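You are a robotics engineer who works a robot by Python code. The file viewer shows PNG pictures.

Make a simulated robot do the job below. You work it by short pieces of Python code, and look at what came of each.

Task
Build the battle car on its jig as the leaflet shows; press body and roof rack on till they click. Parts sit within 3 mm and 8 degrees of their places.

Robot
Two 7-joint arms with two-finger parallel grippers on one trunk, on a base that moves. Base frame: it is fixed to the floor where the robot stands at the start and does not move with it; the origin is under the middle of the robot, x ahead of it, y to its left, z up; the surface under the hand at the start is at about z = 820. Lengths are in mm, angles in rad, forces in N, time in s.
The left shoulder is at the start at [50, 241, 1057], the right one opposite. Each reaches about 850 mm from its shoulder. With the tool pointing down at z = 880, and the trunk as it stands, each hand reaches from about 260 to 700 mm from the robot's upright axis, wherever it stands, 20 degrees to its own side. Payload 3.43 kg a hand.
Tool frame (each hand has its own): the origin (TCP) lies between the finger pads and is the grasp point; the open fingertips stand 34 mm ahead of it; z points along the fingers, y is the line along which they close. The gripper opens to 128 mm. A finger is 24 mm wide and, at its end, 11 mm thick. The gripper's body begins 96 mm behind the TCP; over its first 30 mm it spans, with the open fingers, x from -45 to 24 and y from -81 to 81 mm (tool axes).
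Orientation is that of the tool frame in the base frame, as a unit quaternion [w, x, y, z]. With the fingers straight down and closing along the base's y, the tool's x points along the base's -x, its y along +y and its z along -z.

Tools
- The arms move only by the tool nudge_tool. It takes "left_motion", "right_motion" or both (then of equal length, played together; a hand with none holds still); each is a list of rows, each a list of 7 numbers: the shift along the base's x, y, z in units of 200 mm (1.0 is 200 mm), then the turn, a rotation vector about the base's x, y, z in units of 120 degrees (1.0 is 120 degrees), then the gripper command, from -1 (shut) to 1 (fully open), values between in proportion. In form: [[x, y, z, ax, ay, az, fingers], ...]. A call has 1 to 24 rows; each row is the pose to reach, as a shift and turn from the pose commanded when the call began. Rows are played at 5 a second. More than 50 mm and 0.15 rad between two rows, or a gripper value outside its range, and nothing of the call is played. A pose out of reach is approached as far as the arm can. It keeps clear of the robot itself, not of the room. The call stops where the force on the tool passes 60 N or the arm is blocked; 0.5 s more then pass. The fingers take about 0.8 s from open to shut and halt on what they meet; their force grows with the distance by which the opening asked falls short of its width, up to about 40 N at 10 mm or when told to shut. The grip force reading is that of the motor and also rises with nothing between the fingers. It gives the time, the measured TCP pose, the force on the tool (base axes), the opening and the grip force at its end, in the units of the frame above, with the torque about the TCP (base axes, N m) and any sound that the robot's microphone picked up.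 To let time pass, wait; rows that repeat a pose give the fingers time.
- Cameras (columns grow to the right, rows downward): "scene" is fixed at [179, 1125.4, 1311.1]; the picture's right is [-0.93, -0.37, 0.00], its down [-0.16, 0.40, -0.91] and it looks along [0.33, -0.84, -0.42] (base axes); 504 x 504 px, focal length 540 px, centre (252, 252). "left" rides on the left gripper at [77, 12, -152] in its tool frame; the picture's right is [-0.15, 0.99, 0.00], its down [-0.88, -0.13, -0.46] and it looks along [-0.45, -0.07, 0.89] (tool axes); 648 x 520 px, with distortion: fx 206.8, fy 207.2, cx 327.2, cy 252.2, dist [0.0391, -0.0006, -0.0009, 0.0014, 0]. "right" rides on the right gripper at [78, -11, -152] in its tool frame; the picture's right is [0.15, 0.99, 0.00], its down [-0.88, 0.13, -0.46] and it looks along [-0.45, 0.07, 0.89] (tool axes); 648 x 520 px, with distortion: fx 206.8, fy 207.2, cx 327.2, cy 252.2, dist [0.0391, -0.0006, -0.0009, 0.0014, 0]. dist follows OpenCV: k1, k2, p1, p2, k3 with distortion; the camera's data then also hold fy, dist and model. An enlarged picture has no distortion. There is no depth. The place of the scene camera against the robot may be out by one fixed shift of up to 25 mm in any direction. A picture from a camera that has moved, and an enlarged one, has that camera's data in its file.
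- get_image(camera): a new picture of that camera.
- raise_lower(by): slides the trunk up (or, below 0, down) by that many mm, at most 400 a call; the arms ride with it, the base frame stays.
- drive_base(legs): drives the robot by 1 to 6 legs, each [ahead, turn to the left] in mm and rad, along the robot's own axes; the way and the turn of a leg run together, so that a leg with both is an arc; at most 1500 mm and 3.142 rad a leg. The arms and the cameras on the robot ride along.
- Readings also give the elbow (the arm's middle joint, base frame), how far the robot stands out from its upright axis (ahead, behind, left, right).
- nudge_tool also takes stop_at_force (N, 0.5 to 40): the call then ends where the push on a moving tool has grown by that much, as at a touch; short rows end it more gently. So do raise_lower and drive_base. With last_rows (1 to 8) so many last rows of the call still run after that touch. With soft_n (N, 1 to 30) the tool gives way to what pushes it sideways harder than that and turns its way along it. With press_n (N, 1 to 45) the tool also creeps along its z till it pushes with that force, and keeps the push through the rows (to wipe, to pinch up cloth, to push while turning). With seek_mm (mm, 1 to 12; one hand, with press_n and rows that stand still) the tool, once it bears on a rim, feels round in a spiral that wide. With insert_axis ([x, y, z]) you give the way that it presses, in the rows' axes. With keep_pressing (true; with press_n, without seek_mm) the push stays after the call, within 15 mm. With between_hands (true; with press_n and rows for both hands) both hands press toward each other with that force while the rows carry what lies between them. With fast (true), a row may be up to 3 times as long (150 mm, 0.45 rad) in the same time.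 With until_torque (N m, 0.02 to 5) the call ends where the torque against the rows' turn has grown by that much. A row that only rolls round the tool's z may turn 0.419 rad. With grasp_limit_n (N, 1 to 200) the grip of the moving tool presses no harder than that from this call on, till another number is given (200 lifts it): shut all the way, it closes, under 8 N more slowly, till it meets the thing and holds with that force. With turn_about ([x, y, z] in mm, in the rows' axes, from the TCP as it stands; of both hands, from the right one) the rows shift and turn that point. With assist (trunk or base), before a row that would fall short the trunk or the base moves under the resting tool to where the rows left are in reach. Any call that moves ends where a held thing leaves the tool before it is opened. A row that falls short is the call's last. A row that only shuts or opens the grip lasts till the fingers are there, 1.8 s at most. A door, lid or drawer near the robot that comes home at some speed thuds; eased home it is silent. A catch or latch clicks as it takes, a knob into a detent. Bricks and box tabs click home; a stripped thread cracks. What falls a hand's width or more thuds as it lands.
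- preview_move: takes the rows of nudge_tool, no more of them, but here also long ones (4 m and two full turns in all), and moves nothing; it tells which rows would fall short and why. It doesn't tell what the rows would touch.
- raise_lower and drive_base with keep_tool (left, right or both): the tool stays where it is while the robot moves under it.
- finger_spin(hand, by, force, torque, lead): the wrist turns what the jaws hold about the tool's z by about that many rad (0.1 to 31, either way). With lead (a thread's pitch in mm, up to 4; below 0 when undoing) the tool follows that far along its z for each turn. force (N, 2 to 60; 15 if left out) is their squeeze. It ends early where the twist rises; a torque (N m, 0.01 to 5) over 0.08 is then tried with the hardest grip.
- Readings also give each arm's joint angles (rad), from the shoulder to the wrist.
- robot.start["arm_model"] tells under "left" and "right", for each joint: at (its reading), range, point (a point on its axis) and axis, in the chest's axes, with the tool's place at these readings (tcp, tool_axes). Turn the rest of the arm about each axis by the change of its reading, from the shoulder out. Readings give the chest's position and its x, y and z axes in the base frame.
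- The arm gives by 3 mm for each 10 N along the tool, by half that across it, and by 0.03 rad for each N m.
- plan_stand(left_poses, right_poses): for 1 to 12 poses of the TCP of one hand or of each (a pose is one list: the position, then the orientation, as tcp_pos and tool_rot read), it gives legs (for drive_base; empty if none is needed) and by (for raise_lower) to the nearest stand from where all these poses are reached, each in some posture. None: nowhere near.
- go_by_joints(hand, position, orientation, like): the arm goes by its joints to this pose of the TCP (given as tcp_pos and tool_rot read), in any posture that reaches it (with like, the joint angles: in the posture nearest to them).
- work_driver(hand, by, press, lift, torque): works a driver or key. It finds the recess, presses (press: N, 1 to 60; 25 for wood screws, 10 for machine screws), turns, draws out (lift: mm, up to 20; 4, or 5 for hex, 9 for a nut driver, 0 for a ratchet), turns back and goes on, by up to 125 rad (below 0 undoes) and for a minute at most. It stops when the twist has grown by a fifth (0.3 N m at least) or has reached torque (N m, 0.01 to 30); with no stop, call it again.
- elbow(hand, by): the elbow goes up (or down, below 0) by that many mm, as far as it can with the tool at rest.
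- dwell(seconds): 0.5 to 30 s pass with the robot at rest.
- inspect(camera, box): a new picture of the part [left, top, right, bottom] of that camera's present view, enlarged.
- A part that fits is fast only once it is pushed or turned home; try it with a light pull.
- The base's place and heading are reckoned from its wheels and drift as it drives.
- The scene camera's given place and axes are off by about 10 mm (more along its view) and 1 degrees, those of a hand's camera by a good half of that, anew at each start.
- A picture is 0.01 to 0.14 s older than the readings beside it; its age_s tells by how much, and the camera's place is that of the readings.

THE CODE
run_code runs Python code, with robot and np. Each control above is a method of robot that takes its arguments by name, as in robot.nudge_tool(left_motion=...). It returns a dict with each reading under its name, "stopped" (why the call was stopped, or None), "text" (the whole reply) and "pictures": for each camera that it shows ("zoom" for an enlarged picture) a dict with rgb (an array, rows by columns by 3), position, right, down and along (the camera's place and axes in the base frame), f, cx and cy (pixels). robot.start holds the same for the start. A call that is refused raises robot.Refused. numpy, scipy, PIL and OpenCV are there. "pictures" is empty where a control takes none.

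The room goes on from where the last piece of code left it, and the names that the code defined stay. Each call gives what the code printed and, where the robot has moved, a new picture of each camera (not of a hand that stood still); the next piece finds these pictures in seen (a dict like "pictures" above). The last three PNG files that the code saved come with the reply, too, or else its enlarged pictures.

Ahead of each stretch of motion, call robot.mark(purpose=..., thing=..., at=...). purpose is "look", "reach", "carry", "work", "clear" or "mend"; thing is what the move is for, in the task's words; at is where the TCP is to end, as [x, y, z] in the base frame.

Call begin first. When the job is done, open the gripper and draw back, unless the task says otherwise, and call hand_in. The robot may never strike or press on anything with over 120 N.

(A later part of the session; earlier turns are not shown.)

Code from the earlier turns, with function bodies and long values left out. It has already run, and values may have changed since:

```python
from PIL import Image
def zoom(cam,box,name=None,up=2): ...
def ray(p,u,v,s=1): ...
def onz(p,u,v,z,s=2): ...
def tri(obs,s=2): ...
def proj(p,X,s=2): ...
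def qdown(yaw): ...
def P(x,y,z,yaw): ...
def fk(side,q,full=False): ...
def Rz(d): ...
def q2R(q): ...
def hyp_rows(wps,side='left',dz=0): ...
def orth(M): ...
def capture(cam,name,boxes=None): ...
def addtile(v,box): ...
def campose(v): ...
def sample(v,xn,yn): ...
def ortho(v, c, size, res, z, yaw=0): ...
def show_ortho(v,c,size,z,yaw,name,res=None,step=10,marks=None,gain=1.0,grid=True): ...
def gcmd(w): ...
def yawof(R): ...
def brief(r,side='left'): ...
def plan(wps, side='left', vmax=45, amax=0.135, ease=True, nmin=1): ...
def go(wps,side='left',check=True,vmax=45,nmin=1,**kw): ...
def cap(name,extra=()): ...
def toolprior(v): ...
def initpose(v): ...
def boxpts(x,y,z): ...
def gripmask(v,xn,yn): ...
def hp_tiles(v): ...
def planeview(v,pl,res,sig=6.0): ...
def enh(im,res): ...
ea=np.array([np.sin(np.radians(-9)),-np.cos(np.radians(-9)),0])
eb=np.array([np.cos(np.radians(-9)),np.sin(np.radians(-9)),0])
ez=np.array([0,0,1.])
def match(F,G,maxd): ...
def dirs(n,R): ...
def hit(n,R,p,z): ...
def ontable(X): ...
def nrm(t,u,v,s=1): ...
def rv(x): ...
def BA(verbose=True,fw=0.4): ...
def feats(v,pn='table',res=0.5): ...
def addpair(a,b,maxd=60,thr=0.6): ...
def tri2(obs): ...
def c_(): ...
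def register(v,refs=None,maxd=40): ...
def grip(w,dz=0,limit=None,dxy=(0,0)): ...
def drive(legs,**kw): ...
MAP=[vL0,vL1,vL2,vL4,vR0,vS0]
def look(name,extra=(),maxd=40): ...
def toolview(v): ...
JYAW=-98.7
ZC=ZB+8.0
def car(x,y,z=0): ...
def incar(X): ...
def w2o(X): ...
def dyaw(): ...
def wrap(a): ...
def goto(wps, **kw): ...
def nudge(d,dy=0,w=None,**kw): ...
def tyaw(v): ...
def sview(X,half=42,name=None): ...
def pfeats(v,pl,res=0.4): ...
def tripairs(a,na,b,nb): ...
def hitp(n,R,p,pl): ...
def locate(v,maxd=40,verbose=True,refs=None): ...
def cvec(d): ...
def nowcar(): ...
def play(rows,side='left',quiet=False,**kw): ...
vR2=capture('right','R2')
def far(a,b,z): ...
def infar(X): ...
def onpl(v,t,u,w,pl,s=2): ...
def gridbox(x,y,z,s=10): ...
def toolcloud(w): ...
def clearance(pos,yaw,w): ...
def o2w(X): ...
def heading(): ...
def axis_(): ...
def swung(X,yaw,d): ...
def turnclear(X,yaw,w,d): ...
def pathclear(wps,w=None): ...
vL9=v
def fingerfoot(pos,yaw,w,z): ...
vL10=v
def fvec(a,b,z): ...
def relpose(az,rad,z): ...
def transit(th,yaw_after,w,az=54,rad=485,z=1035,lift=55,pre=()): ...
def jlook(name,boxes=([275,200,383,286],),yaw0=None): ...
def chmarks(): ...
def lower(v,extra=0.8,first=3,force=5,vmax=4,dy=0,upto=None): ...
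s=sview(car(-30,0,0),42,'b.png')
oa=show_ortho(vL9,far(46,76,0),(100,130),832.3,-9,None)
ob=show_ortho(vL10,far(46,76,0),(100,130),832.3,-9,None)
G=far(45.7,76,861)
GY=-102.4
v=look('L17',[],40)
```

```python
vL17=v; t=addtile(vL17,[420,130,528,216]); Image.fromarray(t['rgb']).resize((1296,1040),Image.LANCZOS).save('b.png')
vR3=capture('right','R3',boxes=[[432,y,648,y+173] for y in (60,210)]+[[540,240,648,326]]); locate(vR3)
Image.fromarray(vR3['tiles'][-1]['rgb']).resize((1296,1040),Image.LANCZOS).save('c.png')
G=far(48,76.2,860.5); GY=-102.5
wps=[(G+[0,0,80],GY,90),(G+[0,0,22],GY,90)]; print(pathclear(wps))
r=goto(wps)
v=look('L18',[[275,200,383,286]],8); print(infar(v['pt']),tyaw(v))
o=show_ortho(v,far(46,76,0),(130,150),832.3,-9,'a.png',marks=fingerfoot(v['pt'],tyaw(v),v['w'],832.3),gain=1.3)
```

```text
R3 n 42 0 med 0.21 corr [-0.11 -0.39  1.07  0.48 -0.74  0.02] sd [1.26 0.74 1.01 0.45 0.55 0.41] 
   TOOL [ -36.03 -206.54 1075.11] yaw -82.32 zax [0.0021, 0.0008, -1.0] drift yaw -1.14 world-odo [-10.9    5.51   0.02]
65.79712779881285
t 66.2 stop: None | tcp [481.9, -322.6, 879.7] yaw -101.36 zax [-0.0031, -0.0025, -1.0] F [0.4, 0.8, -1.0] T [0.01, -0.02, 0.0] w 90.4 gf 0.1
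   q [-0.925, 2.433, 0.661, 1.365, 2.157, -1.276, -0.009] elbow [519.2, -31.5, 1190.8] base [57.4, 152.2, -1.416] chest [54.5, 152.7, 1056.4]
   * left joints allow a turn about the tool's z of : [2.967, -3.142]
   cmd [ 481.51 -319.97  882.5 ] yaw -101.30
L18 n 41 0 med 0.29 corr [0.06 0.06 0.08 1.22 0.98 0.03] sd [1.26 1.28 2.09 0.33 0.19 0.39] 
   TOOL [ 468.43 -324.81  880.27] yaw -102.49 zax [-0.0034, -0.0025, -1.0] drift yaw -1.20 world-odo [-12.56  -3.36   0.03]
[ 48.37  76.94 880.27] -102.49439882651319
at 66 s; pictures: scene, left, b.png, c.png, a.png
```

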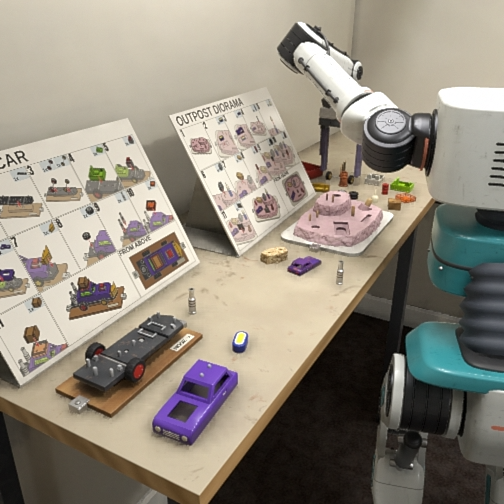

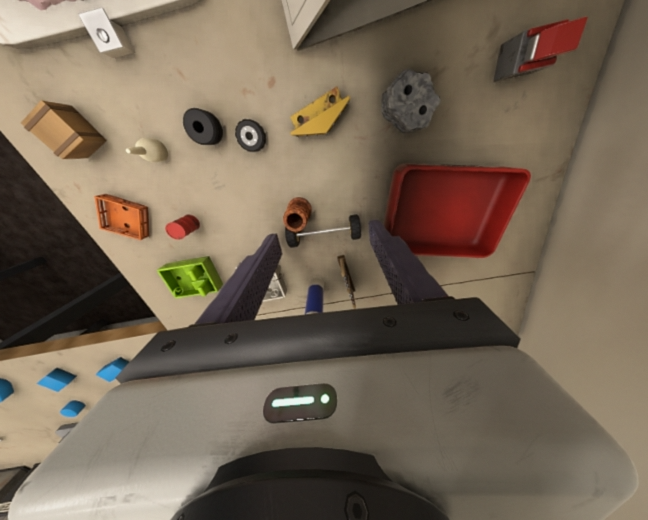

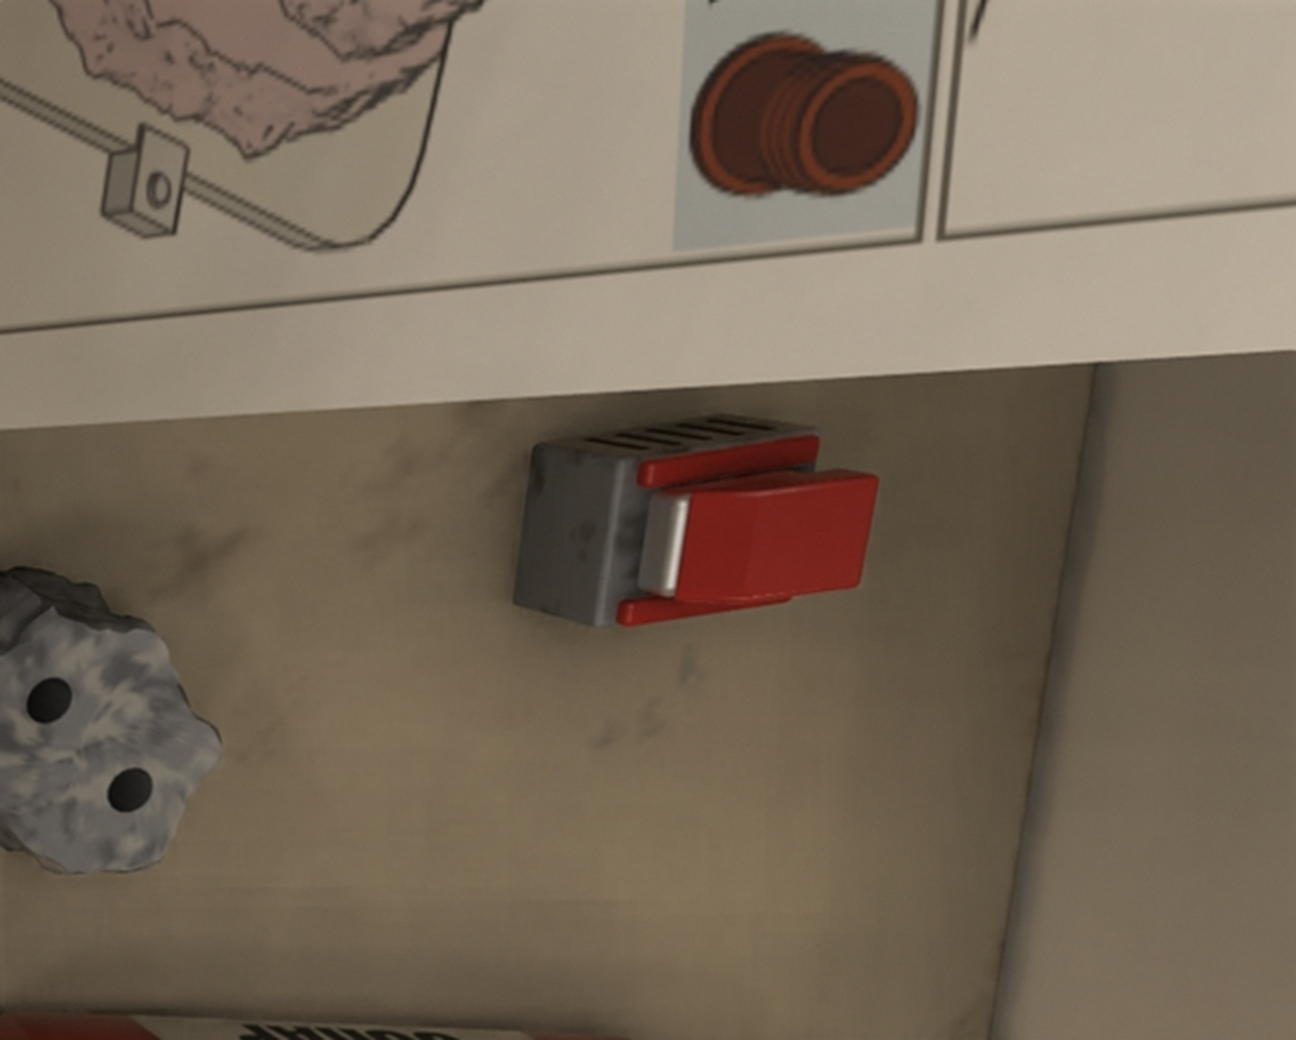

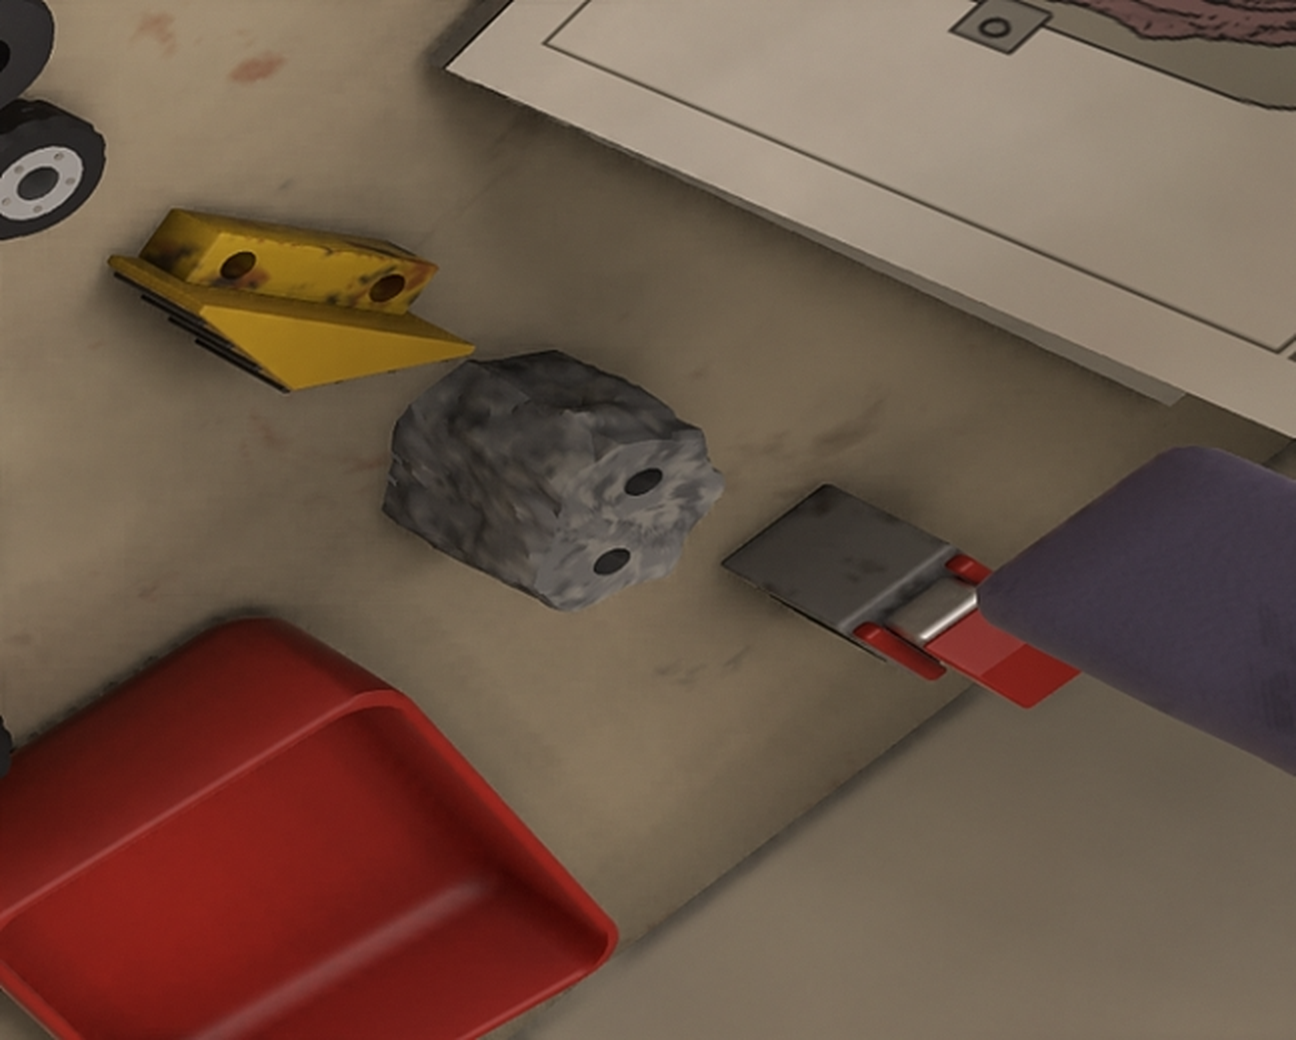

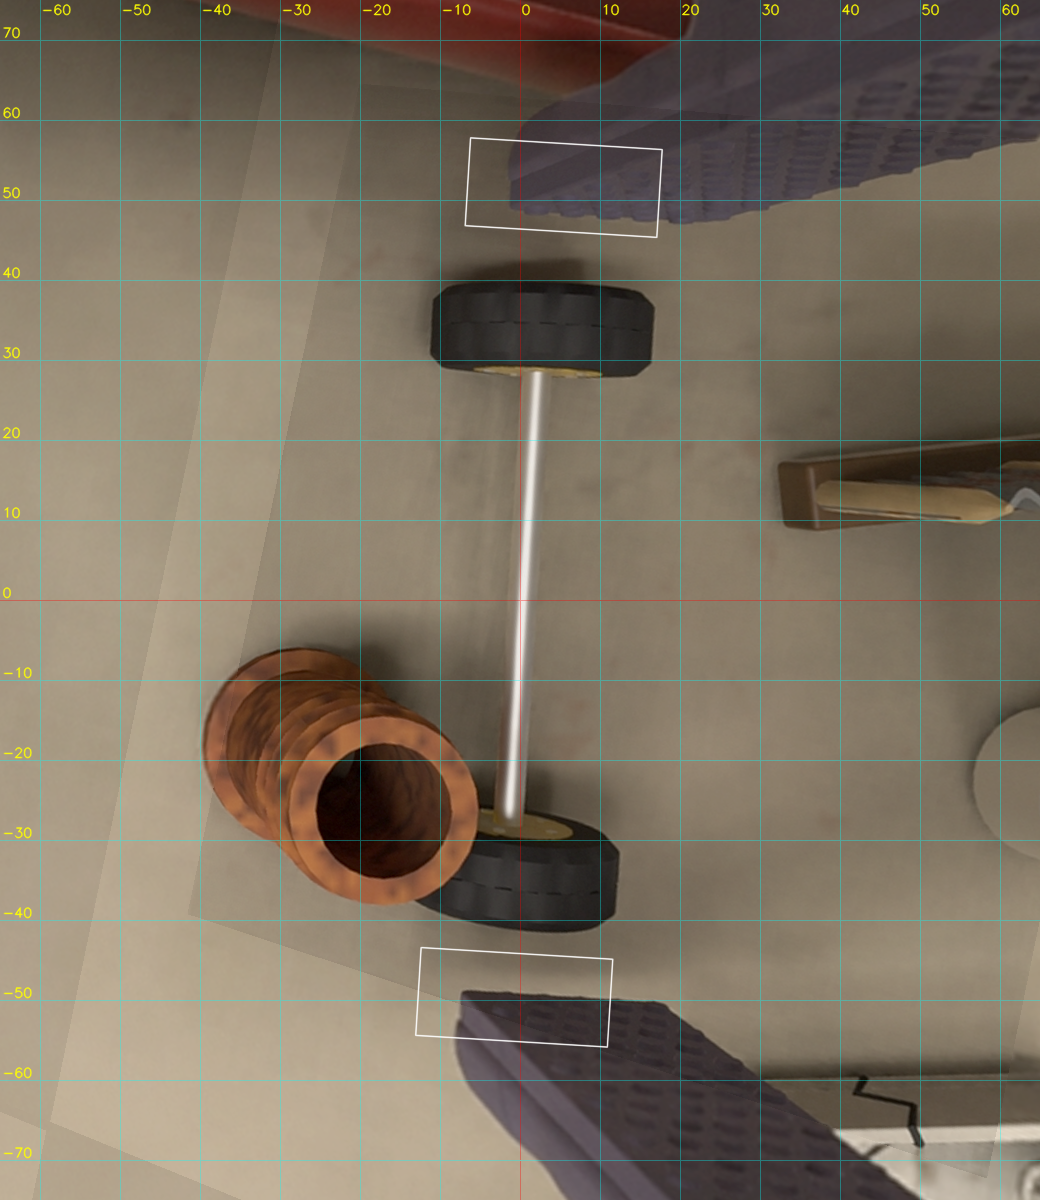

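```python
vL18=v; addtile(vL18,[485,5,593,91]); addtile(vL18,[270,70,378,156]); addtile(vL18,[432,150,648,323]); MAP+= [vL10,vL17]
p=c_()
r=go([(p+fvec(0,-0.5,-19),0,90)],vmax=8,check=False)
print(infar(o2w(r['left_tcp_pos'])))
r=grip(0,0,15)
v=look('L19',[[275,200,383,286]],8); print(infar(v['pt']),tyaw(v))
o=show_ortho(v,far(46,76,0),(130,150),832.3,-9,'a.png',marks=fingerfoot(v['pt'],tyaw(v),v['w'],832.3),gain=1.3)
```

```text
t 67.5 stop: None | tcp [482.0, -319.6, 862.3] yaw -101.36 zax [-0.0018, -0.0041, -1.0] F [0.3, 0.4, 0.4] T [-0.03, -0.01, -0.01] w 90.4 gf 0.0
   q [-0.948, 2.426, 0.653, 1.389, 2.142, -1.236, 0.007] elbow [521.5, -33.8, 1186.8] base [57.4, 152.2, -1.416] chest [54.5, 152.7, 1056.4]
   * left joints allow a turn about the tool's z of : [2.967, -2.967]
   cmd [ 481.01 -319.91  863.5 ] yaw -101.30
[ 46.4   77.69 862.3 ]
t 69.4 stop: None | tcp [482.2, -319.6, 862.1] yaw -101.36 zax [-0.0018, -0.0041, -1.0] F [-0.1, -0.2, 0.1] T [-0.03, 0.01, 0.01] w 76.7 gf 11.7
   q [-0.948, 2.426, 0.651, 1.389, 2.14, -1.234, 0.007] elbow [521.5, -33.8, 1186.8] base [57.4, 152.2, -1.416] chest [54.5, 152.6, 1056.4]
   * left_mean force : [-0.16, -0.07, -0.05]
   * right_mean force : [0.06, 0.08, -0.32]
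   * left joints allow a turn about the tool's z of : [2.967, -2.967]
   cmd [ 481.01 -319.91  863.5 ] yaw -101.30
L19 n 72 0 med 0.21 corr [-0.07  0.07  0.08 -1.9   0.53 -0.02] sd [1.22 1.25 1.46 0.23 0.14 0.3 ] 
   TOOL [ 467.45 -322.12  862.38] yaw -102.46 zax [-0.002, -0.0035, -1.0] drift yaw -1.19 world-odo [-14.42  -2.85  -0.02]
[ 45.87  75.55 862.38] -102.46093762057173
at 69 s; pictures: scene, left, a.png
```

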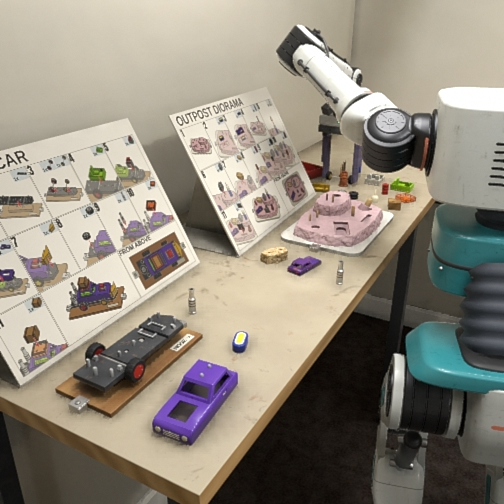

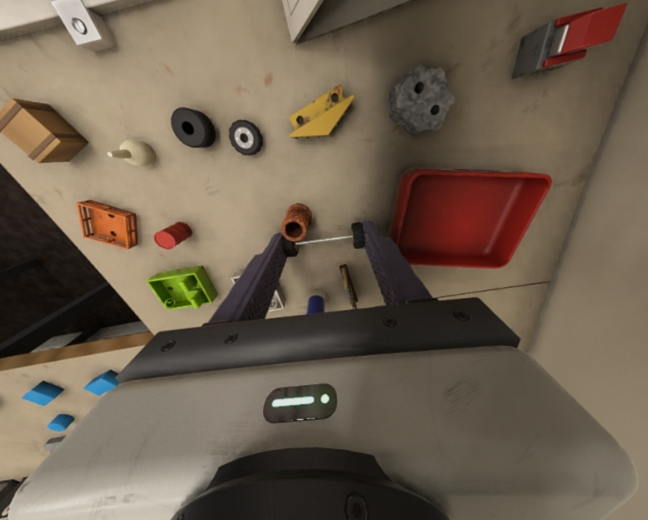

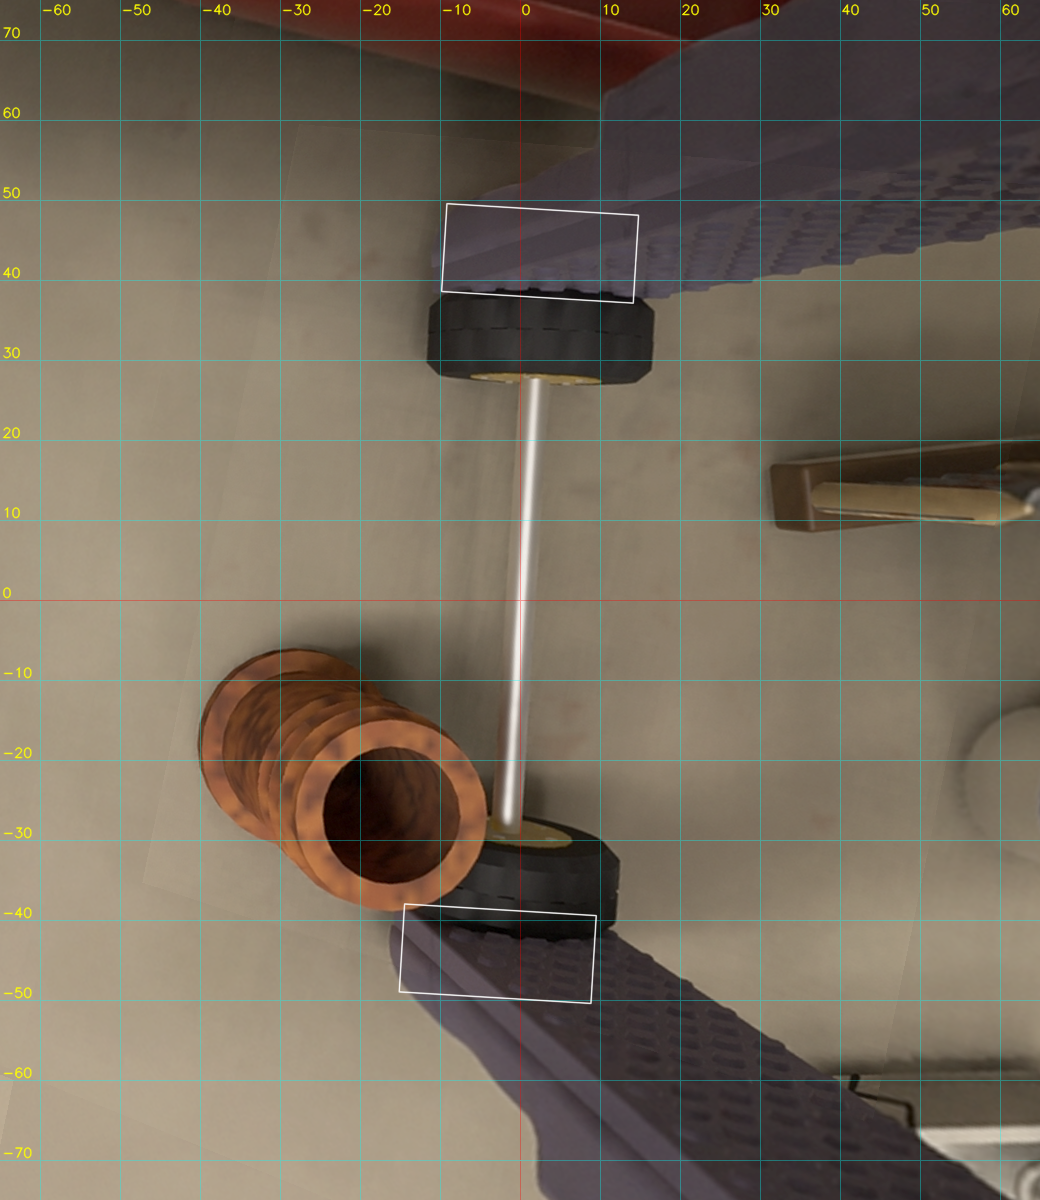

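```python
HELD=[boxpts((-16,16),(-42,42),(12,46))]
TC=np.array([39.7,-0.1,27.4])
robot.mark(purpose='carry',thing='yellow front axle',at=[float(a) for a in car(*TC)])
p=o2w(c_())
r=transit(-26,JYAW,0,lift=0,pre=[(p+6*ea-3*eb+15*ez,None,0),(p+6*ea-4*eb+65*ez,None,0)])
v=look('L20',[[275,200,383,286]],40); print(incar(v['pt']),tyaw(v)-JYAW,axis_(),heading())
ob=show_ortho(toolview(v),(0,0),(110,70),-29.9,0,'a.png',gain=1.3)
```

```text
clear 52.209243383650254 46.25645556233045
t 72.5 stop: None | tcp [483.9, -70.1, 1036.8] yaw -154.23 zax [-0.0024, 0.0015, -1.0] F [0.2, 0.2, -0.6] T [-0.02, 0.01, 0.0] w 76.7 gf 11.9
   q [0.01, 1.785, 0.635, 2.042, 2.103, -2.012, -0.609] elbow [597.5, 171.9, 1136.1] base [57.4, 152.2, -1.416] chest [54.5, 152.7, 1056.7]
   * left joints allow a turn about the tool's z of : [2.269, -4.014]
   cmd [ 485.87  -69.08 1035.  ] yaw -153.90
t 77.0 stop: None | tcp [480.9, 379.8, 1036.2] yaw -98.44 zax [-0.0004, -0.0056, -1.0] F [-0.9, 0.5, -0.2] T [-0.02, -0.02, -0.01] w 76.7 gf 11.7
   q [0.014, 1.78, 0.634, 2.044, 2.101, -2.012, -0.607] elbow [348.7, 614.0, 1132.9] base [53.6, 147.9, -0.446] chest [54.6, 152.6, 1056.7]
   cmd by odometry [ 481.44  382.98 1035.  ] -98.33232815178785 heading -25.63232815178787
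L20 n 291 800 med 0.12 corr [-0.64 -0.79 17.01 -1.69  3.77  0.42] sd [0.45 0.71 0.21 0.17 0.1  0.07] 
   TOOL [ 478.65  381.95 1036.2 ] yaw -98.62 zax [0.0009, -0.0055, -1.0] drift yaw -0.22 world-odo [-1.52  0.8   0.42]
[226.35 -44.74 187.2 ] 0.076812067871316 [ 52.21 155.02   0.  ] -25.85126945303949
at 77 s; pictures: scene, right, left, a.png
```

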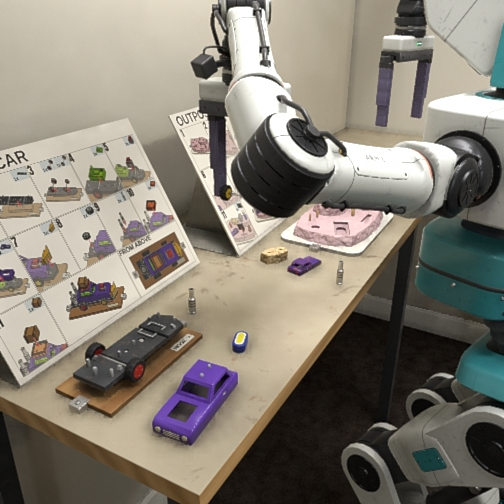

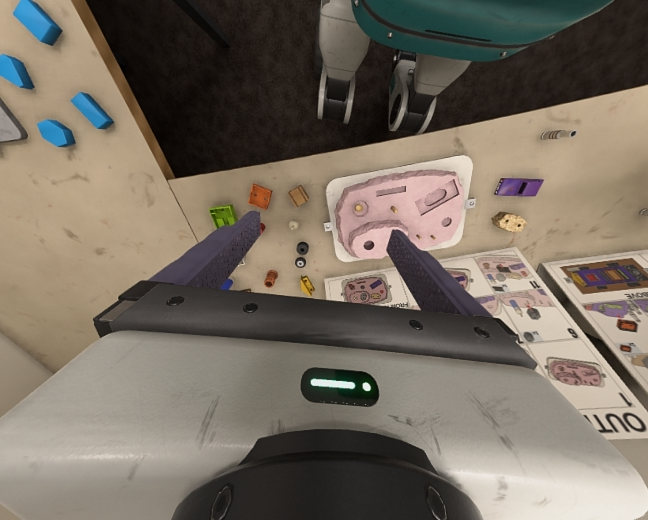

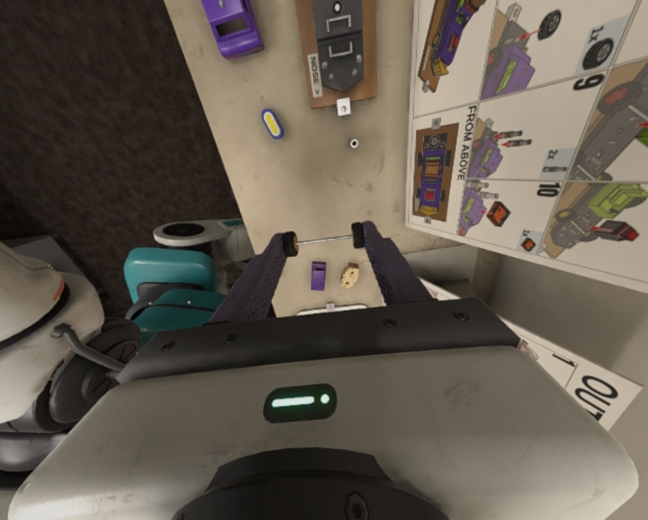

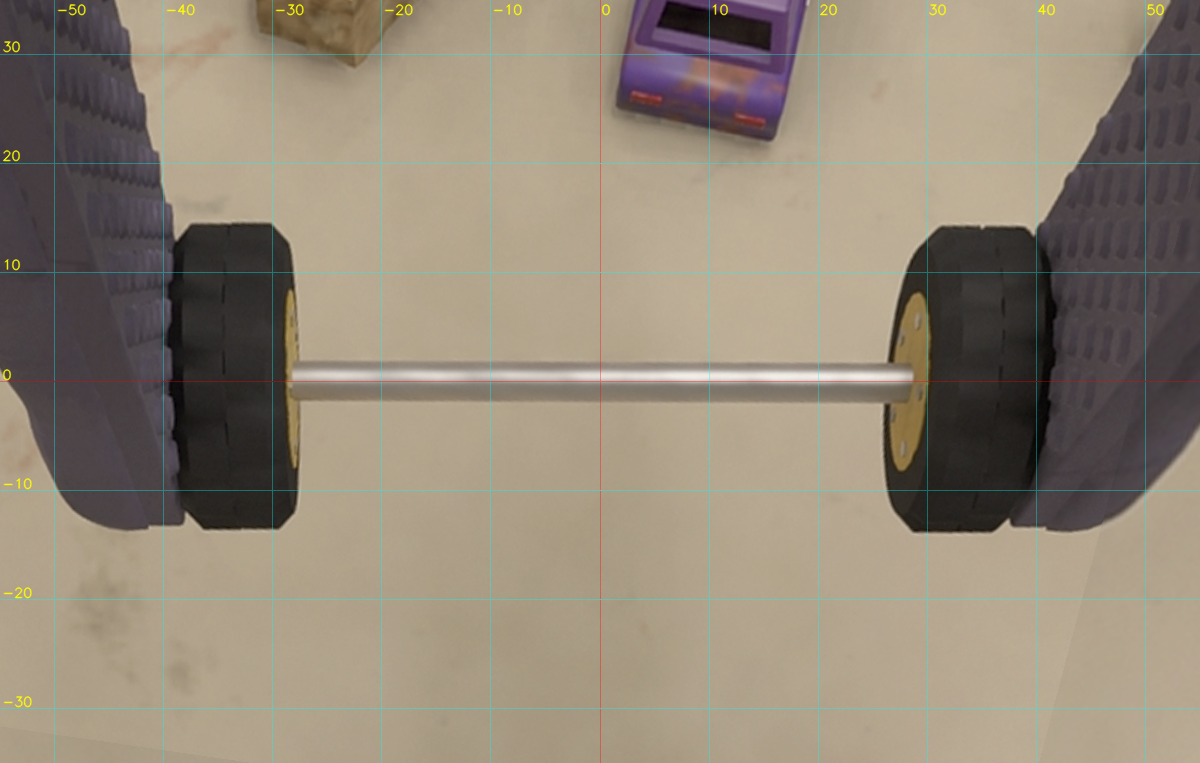

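```python
TC=np.array([40.1,-0.1,27.4])
r=goto([(car(*(TC+[0,0,75])),JYAW,0),(car(*(TC+[0,0,19])),JYAW,0)])
v=jlook('L21')
o=show_ortho(v,car(40,0),(120,120),ZC,JYAW,'a.png',marks=chmarks(),gain=1.3)
```

```text
t 79.7 stop: None | tcp [549.9, 555.3, 899.1] yaw -98.44 zax [-0.0002, -0.0028, -1.0] F [1.2, 0.1, -0.7] T [0.0, 0.01, 0.03] w 76.7 gf 11.7
   q [0.803, 2.004, -0.846, 1.801, 1.862, -1.51, -1.37] elbow [261.8, 642.9, 1147.7] base [53.6, 147.8, -0.446] chest [54.6, 152.6, 1056.7]
   * left joints allow a turn about the tool's z of : [1.571, -4.887]
   cmd [551.8  558.78 895.4 ] yaw -98.48
L21 n 83 444 med 0.09 corr [ 0.43 -1.04 -0.17  0.06 -1.52  0.06] sd [0.92 0.72 0.39 0.11 0.07 0.07] 
   TOOL [547.45 554.81 900.06] yaw -98.62 zax [-0.0001, -0.0019, -1.0] drift yaw -0.23 world-odo [-0.79 -0.99  0.06]
IN CAR [45.08 -2.89 51.06] dyaw 0.08 to go [ -4.98   2.79 -23.66]
at 80 s; pictures: scene, left, a.png
```

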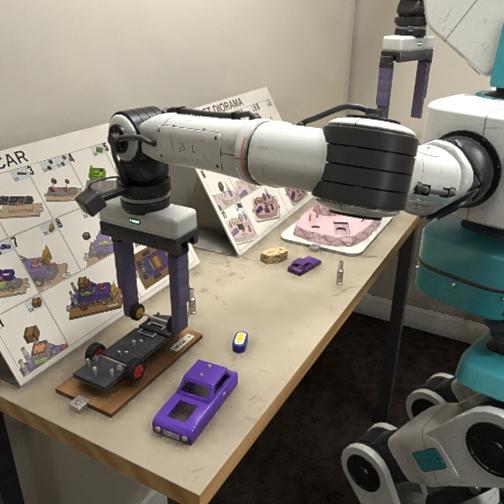

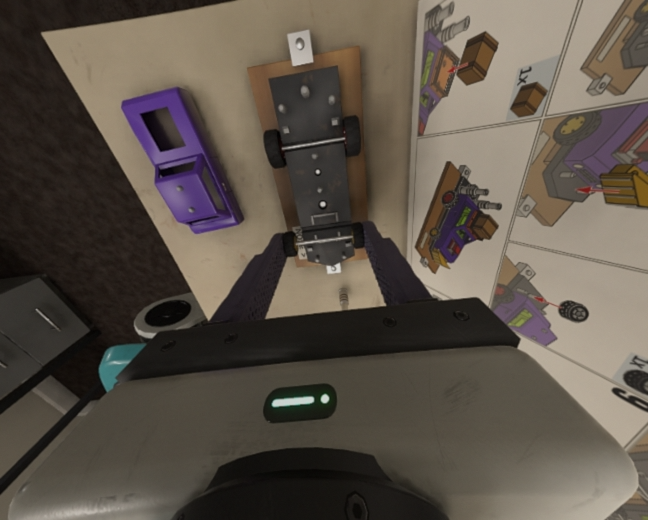

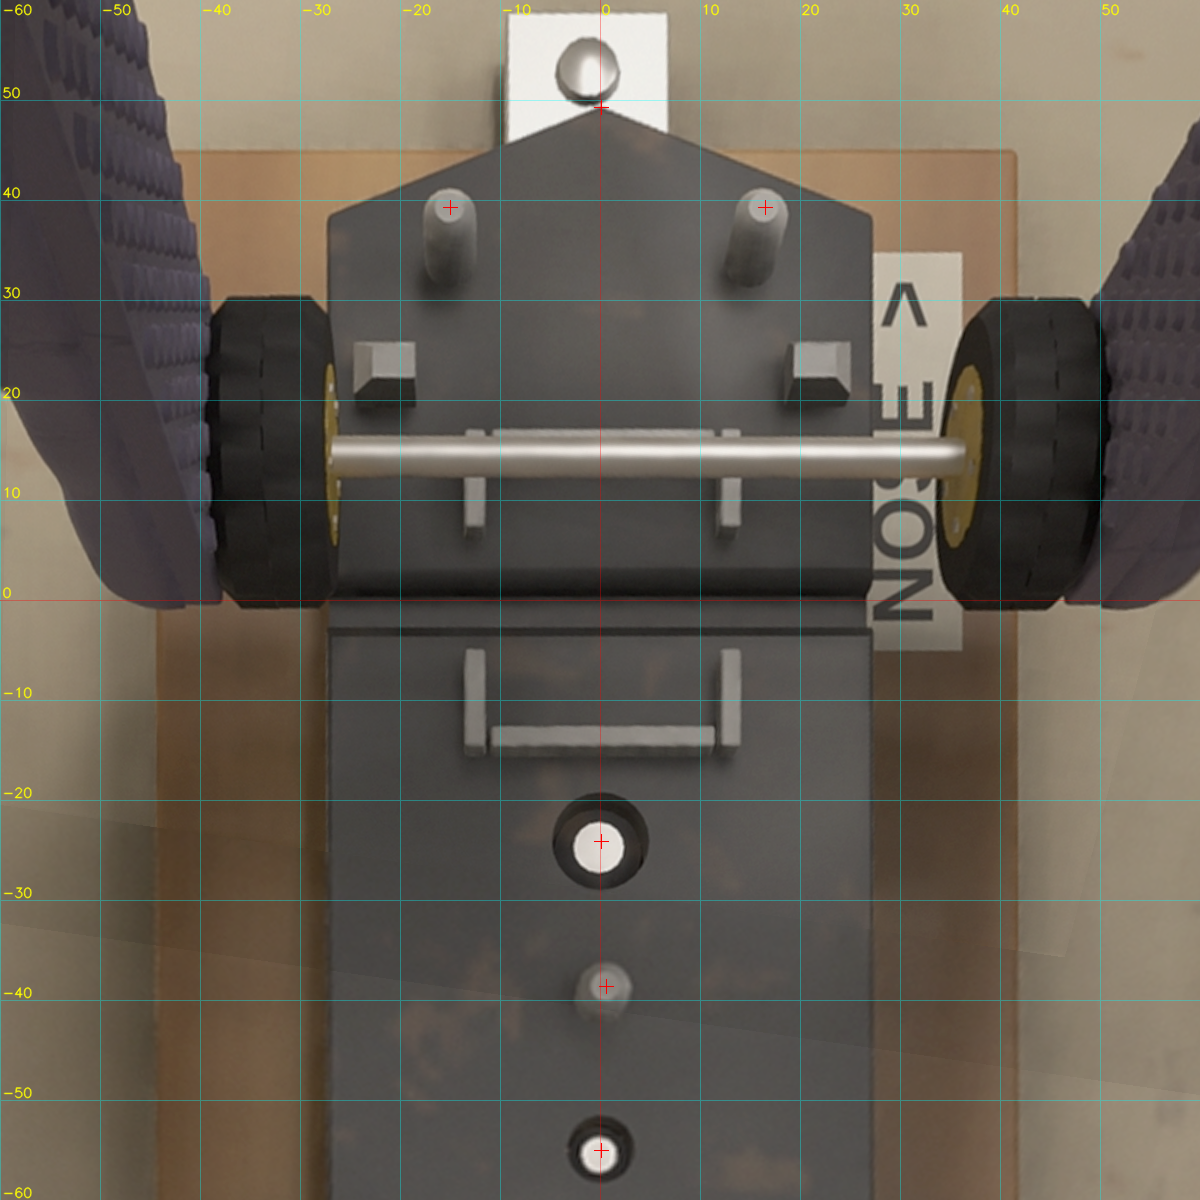

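```python
TC=np.array([39.9,0.0,27.4])
d=TC-incar(v['pt'])
r=go([(c_()+cvec([d[0],d[1],-5.5]),0,0)],vmax=6,check=False)
v=jlook('L22')
```

```text
t 81.4 stop: None | tcp [554.7, 560.4, 891.1] yaw -98.35 zax [-0.0004, -0.0056, -1.0] F [0.3, -0.2, 0.7] T [0.02, -0.02, -0.01] w 76.7 gf 11.4
   q [0.798, 1.99, -0.864, 1.775, 1.852, -1.492, -1.388] elbow [267.9, 640.6, 1147.7] base [53.6, 147.8, -0.446] chest [54.6, 152.7, 1056.7]
   * left joints allow a turn about the tool's z of : [1.571, -4.887]
   cmd [555.42 563.47 889.9 ] yaw -98.48
L22 n 69 408 med 0.09 corr [ 0.87 -0.32  0.33 -0.49  0.68  0.99] sd [0.97 0.69 0.39 0.1  0.07 0.08] 
   TOOL [552.52 560.23 892.13] yaw -98.55 zax [0.0006, -0.0031, -1.0] drift yaw -0.21 world-odo [-1.26 -0.33  0.99]
IN CAR [38.94  1.3  43.13] dyaw 0.15 to go [  0.96  -1.3  -15.73]
at 81 s; pictures: scene, left, 340_zoom.png, 341_zoom.png, 342_zoom.png
```

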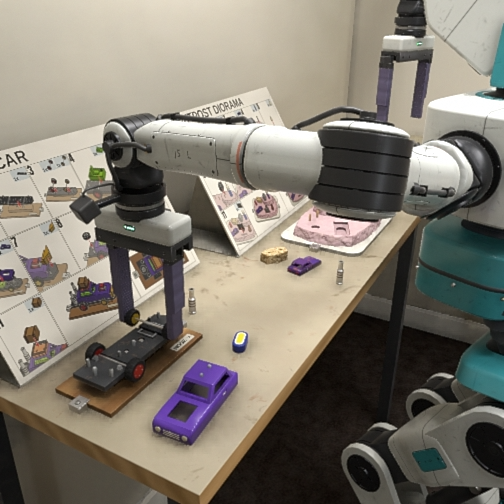

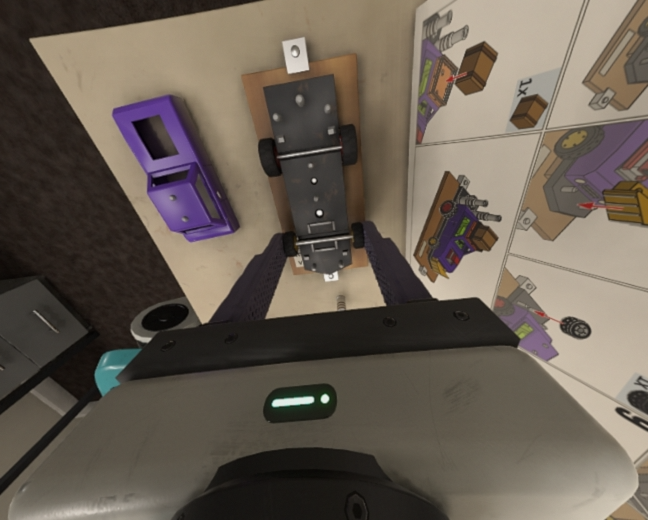

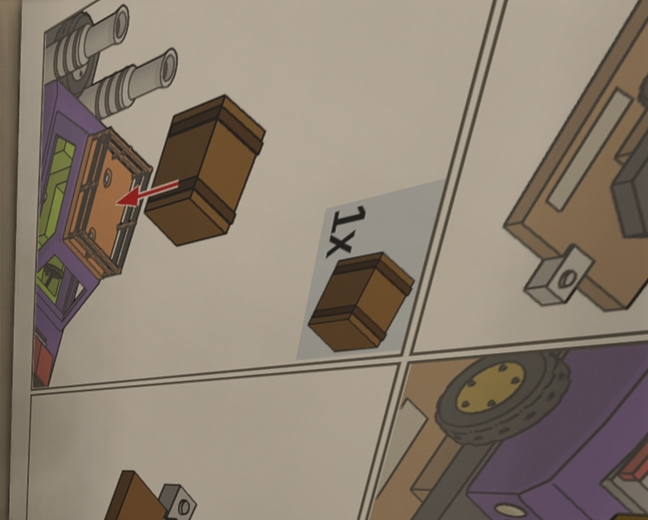

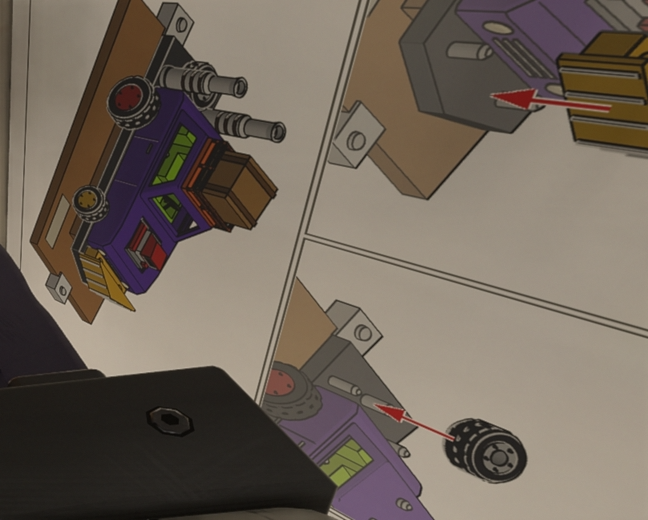

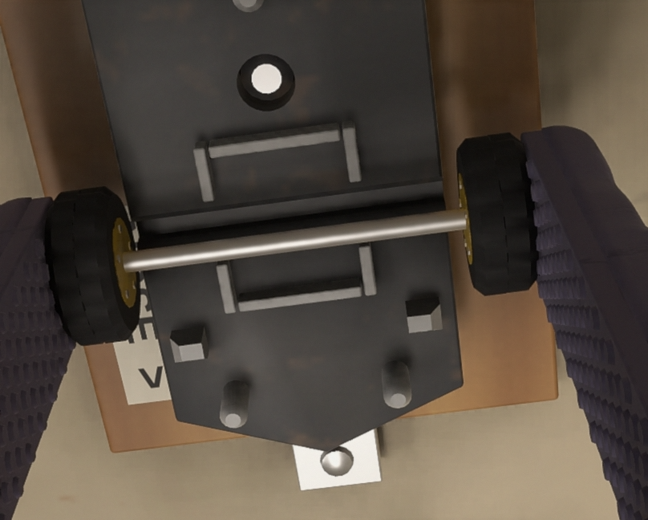

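```python
TC=np.array([39.7,0.3,27.4])
r=lower(v,extra=0.6,first=1.5,force=6)
v=jlook('L23')
o=show_ortho(v,car(40,0),(120,120),ZC-2.5,JYAW,'a.png',marks=chmarks(),gain=1.3); sview(car(30,0,0),42,'b.png');
```

```text
t 83.1 stop: None | tcp [554.2, 559.6, 875.7] yaw -98.35 zax [-0.0002, -0.0028, -1.0] F [-0.3, 0.5, 1.1] T [-0.03, -0.01, -0.02] w 76.7 gf 12.3
   q [0.794, 1.984, -0.906, 1.785, 1.84, -1.447, -1.384] elbow [268.7, 640.3, 1144.9] base [53.6, 147.8, -0.446] chest [54.4, 152.5, 1056.7]
   * left joints allow a turn about the tool's z of : [1.571, -4.887]
   cmd [554.31 562.87 873.57] yaw -98.48
L23 n 77 356 med 0.10 corr [ 0.51 -1.65 -0.33 -0.08  0.18  0.59] sd [1.   0.68 0.4  0.09 0.06 0.07] 
   TOOL [552.11 559.53 876.19] yaw -98.54 zax [0.0013, -0.002, -1.0] drift yaw -0.23 world-odo [-1.34 -0.14  0.59]
IN CAR [39.7   1.01 27.19] dyaw 0.16 to go [-0.   -0.71  0.21]
at 87 s; pictures: scene, left, a.png, b.png
```

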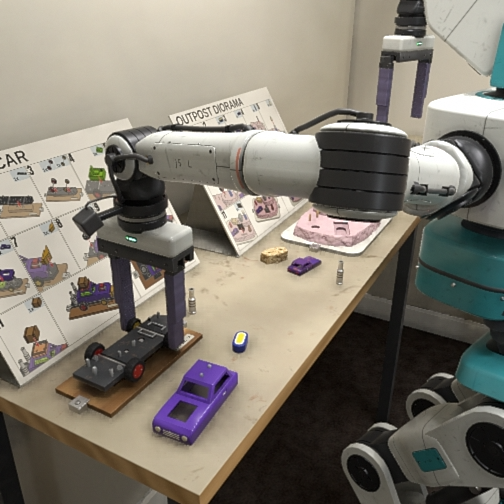

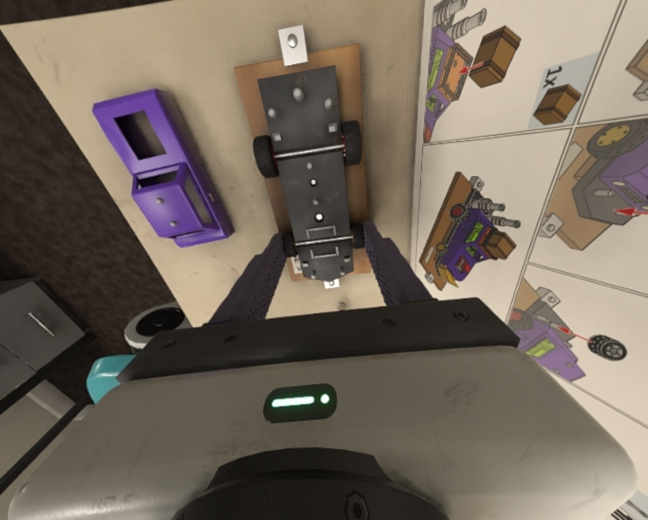

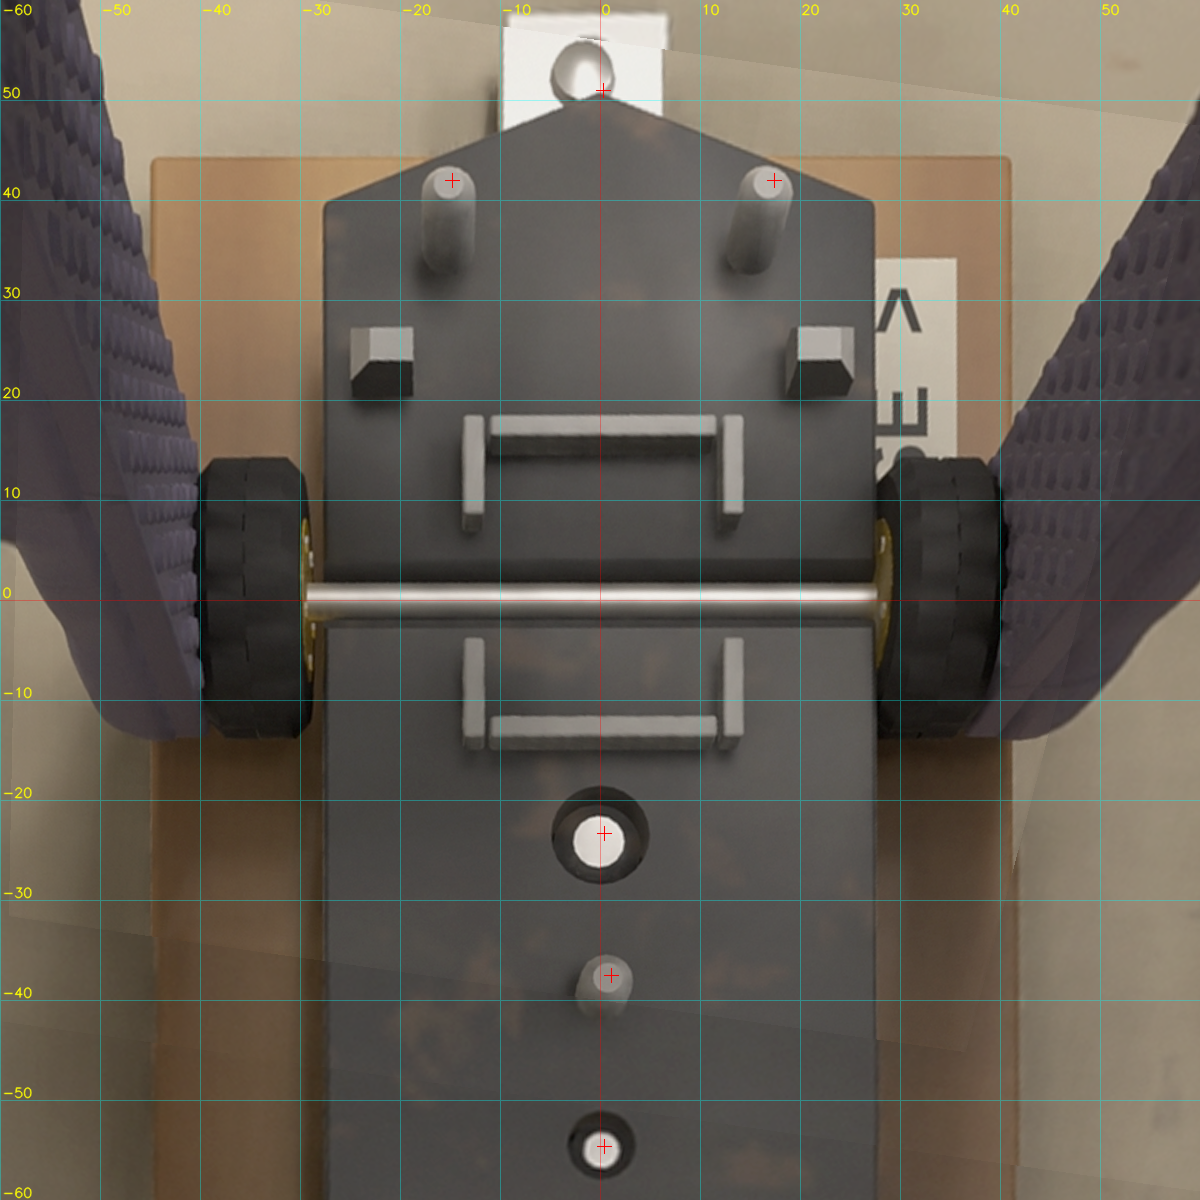

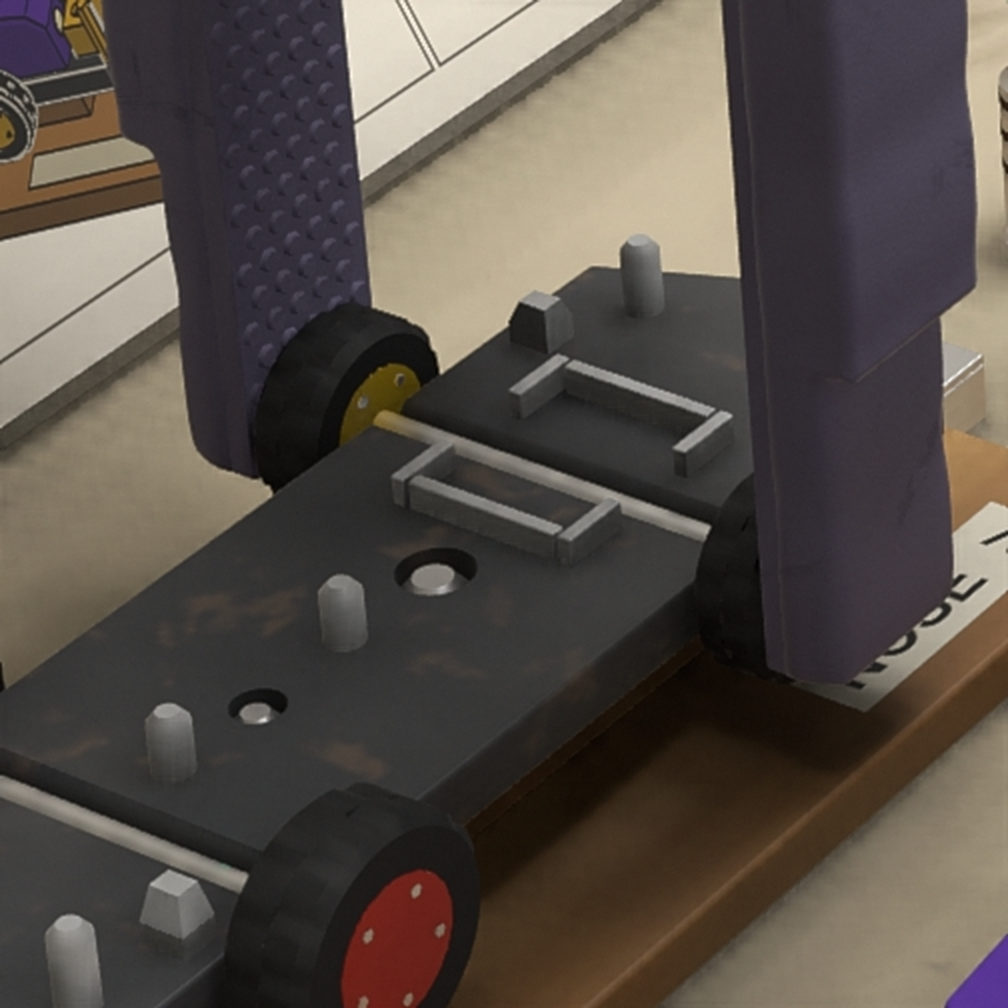

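```python
CHO=np.array([0.2,0.1,0])
robot.mark(purpose='clear',thing='yellow front axle',at=[float(a) for a in car(40,0,90)])
r=grip(92); HELD=[]
G=far(74.4,-103.5,860); GY=169.8
robot.mark(purpose='reach',thing='green cabin',at=[float(a) for a in G])
r=transit(-97,GY,60,az=35,rad=505,z=1030,lift=65)
v=look('L24',[[275,170,383,256]],40); print(infar(v['pt']),tyaw(v),axis_(),heading())
oa=show_ortho(v,far(75,-92,0),(90,100),836.6,-9,None); ob=show_ortho(vR2,far(75,-92,0),(90,100),836.6,-9,None)
Image.fromarray(np.hstack([oa['im'],ob['im']])).save('a.png'); sview(car(0,0,0),55,'b.png');
```

```text
t 87.6 stop: None | tcp [553.6, 559.1, 875.0] yaw -98.35 zax [-0.0002, -0.0028, -1.0] F [0.1, 0.3, 0.3] T [0.02, 0.0, 0.0] w 92.4 gf 0.0
   q [0.794, 1.986, -0.909, 1.792, 1.84, -1.442, -1.382] elbow [265.4, 639.9, 1142.8] base [53.6, 147.8, -0.446] chest [54.5, 152.6, 1056.6]
   * left_mean force : [-0.45, 0.05, 1.26]
   * right_mean force : [-0.01, -0.28, -0.07]
   * left joints allow a turn about the tool's z of : [1.571, -4.887]
   cmd [554.31 562.87 873.57] yaw -98.48
clear 32.008438923656094 19.62313135975682
t 90.3 stop: None | tcp [552.5, 231.5, 1029.7] yaw -119.07 zax [-0.0024, -0.0038, -1.0] F [0.2, -0.9, -0.2] T [-0.03, -0.01, -0.03] w 61.5 gf 0.2
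   q [-0.436, 2.368, 0.705, 1.744, 2.286, -1.546, -1.016] elbow [396.4, 487.9, 1258.3] base [53.5, 147.9, -0.446] chest [54.4, 152.7, 1056.9]
   * left joints allow a turn about the tool's z of : [2.094, -4.189]
   cmd [ 552.77  234.8  1030.  ] yaw -118.83
t 93.8 stop: None | tcp [306.5, -285.4, 1030.2] yaw 171.98 zax [-0.002, 0.0001, -1.0] F [0.0, -0.1, 0.3] T [0.0, 0.02, 0.0] w 61.5 gf 0.0
   q [-0.436, 2.367, 0.703, 1.744, 2.286, -1.545, -1.018] elbow [491.2, -45.2, 1259.7] base [54.0, 149.7, -1.648] chest [54.7, 152.6, 1056.9]
   cmd by odometry [ 310.28 -283.05 1030.  ] 172.21200315819232 heading -94.58283096166483
L24 n 368 0 med 0.21 corr [  0.36   1.11 -15.37  -5.42  -0.81  -0.85] sd [0.3  0.72 0.13 0.17 0.11 0.09] 
   TOOL [ 296.31 -284.35 1029.77] yaw 170.89 zax [-0.0039, 0.001, -1.0] drift yaw -1.11 world-odo [-10.13   0.04  -0.85]
[  35.33  -99.39 1029.77] 170.88945653277455 [ 53.08 157.43   0.  ] -95.69191199673963
at 94 s; pictures: scene, right, left, b.png
```

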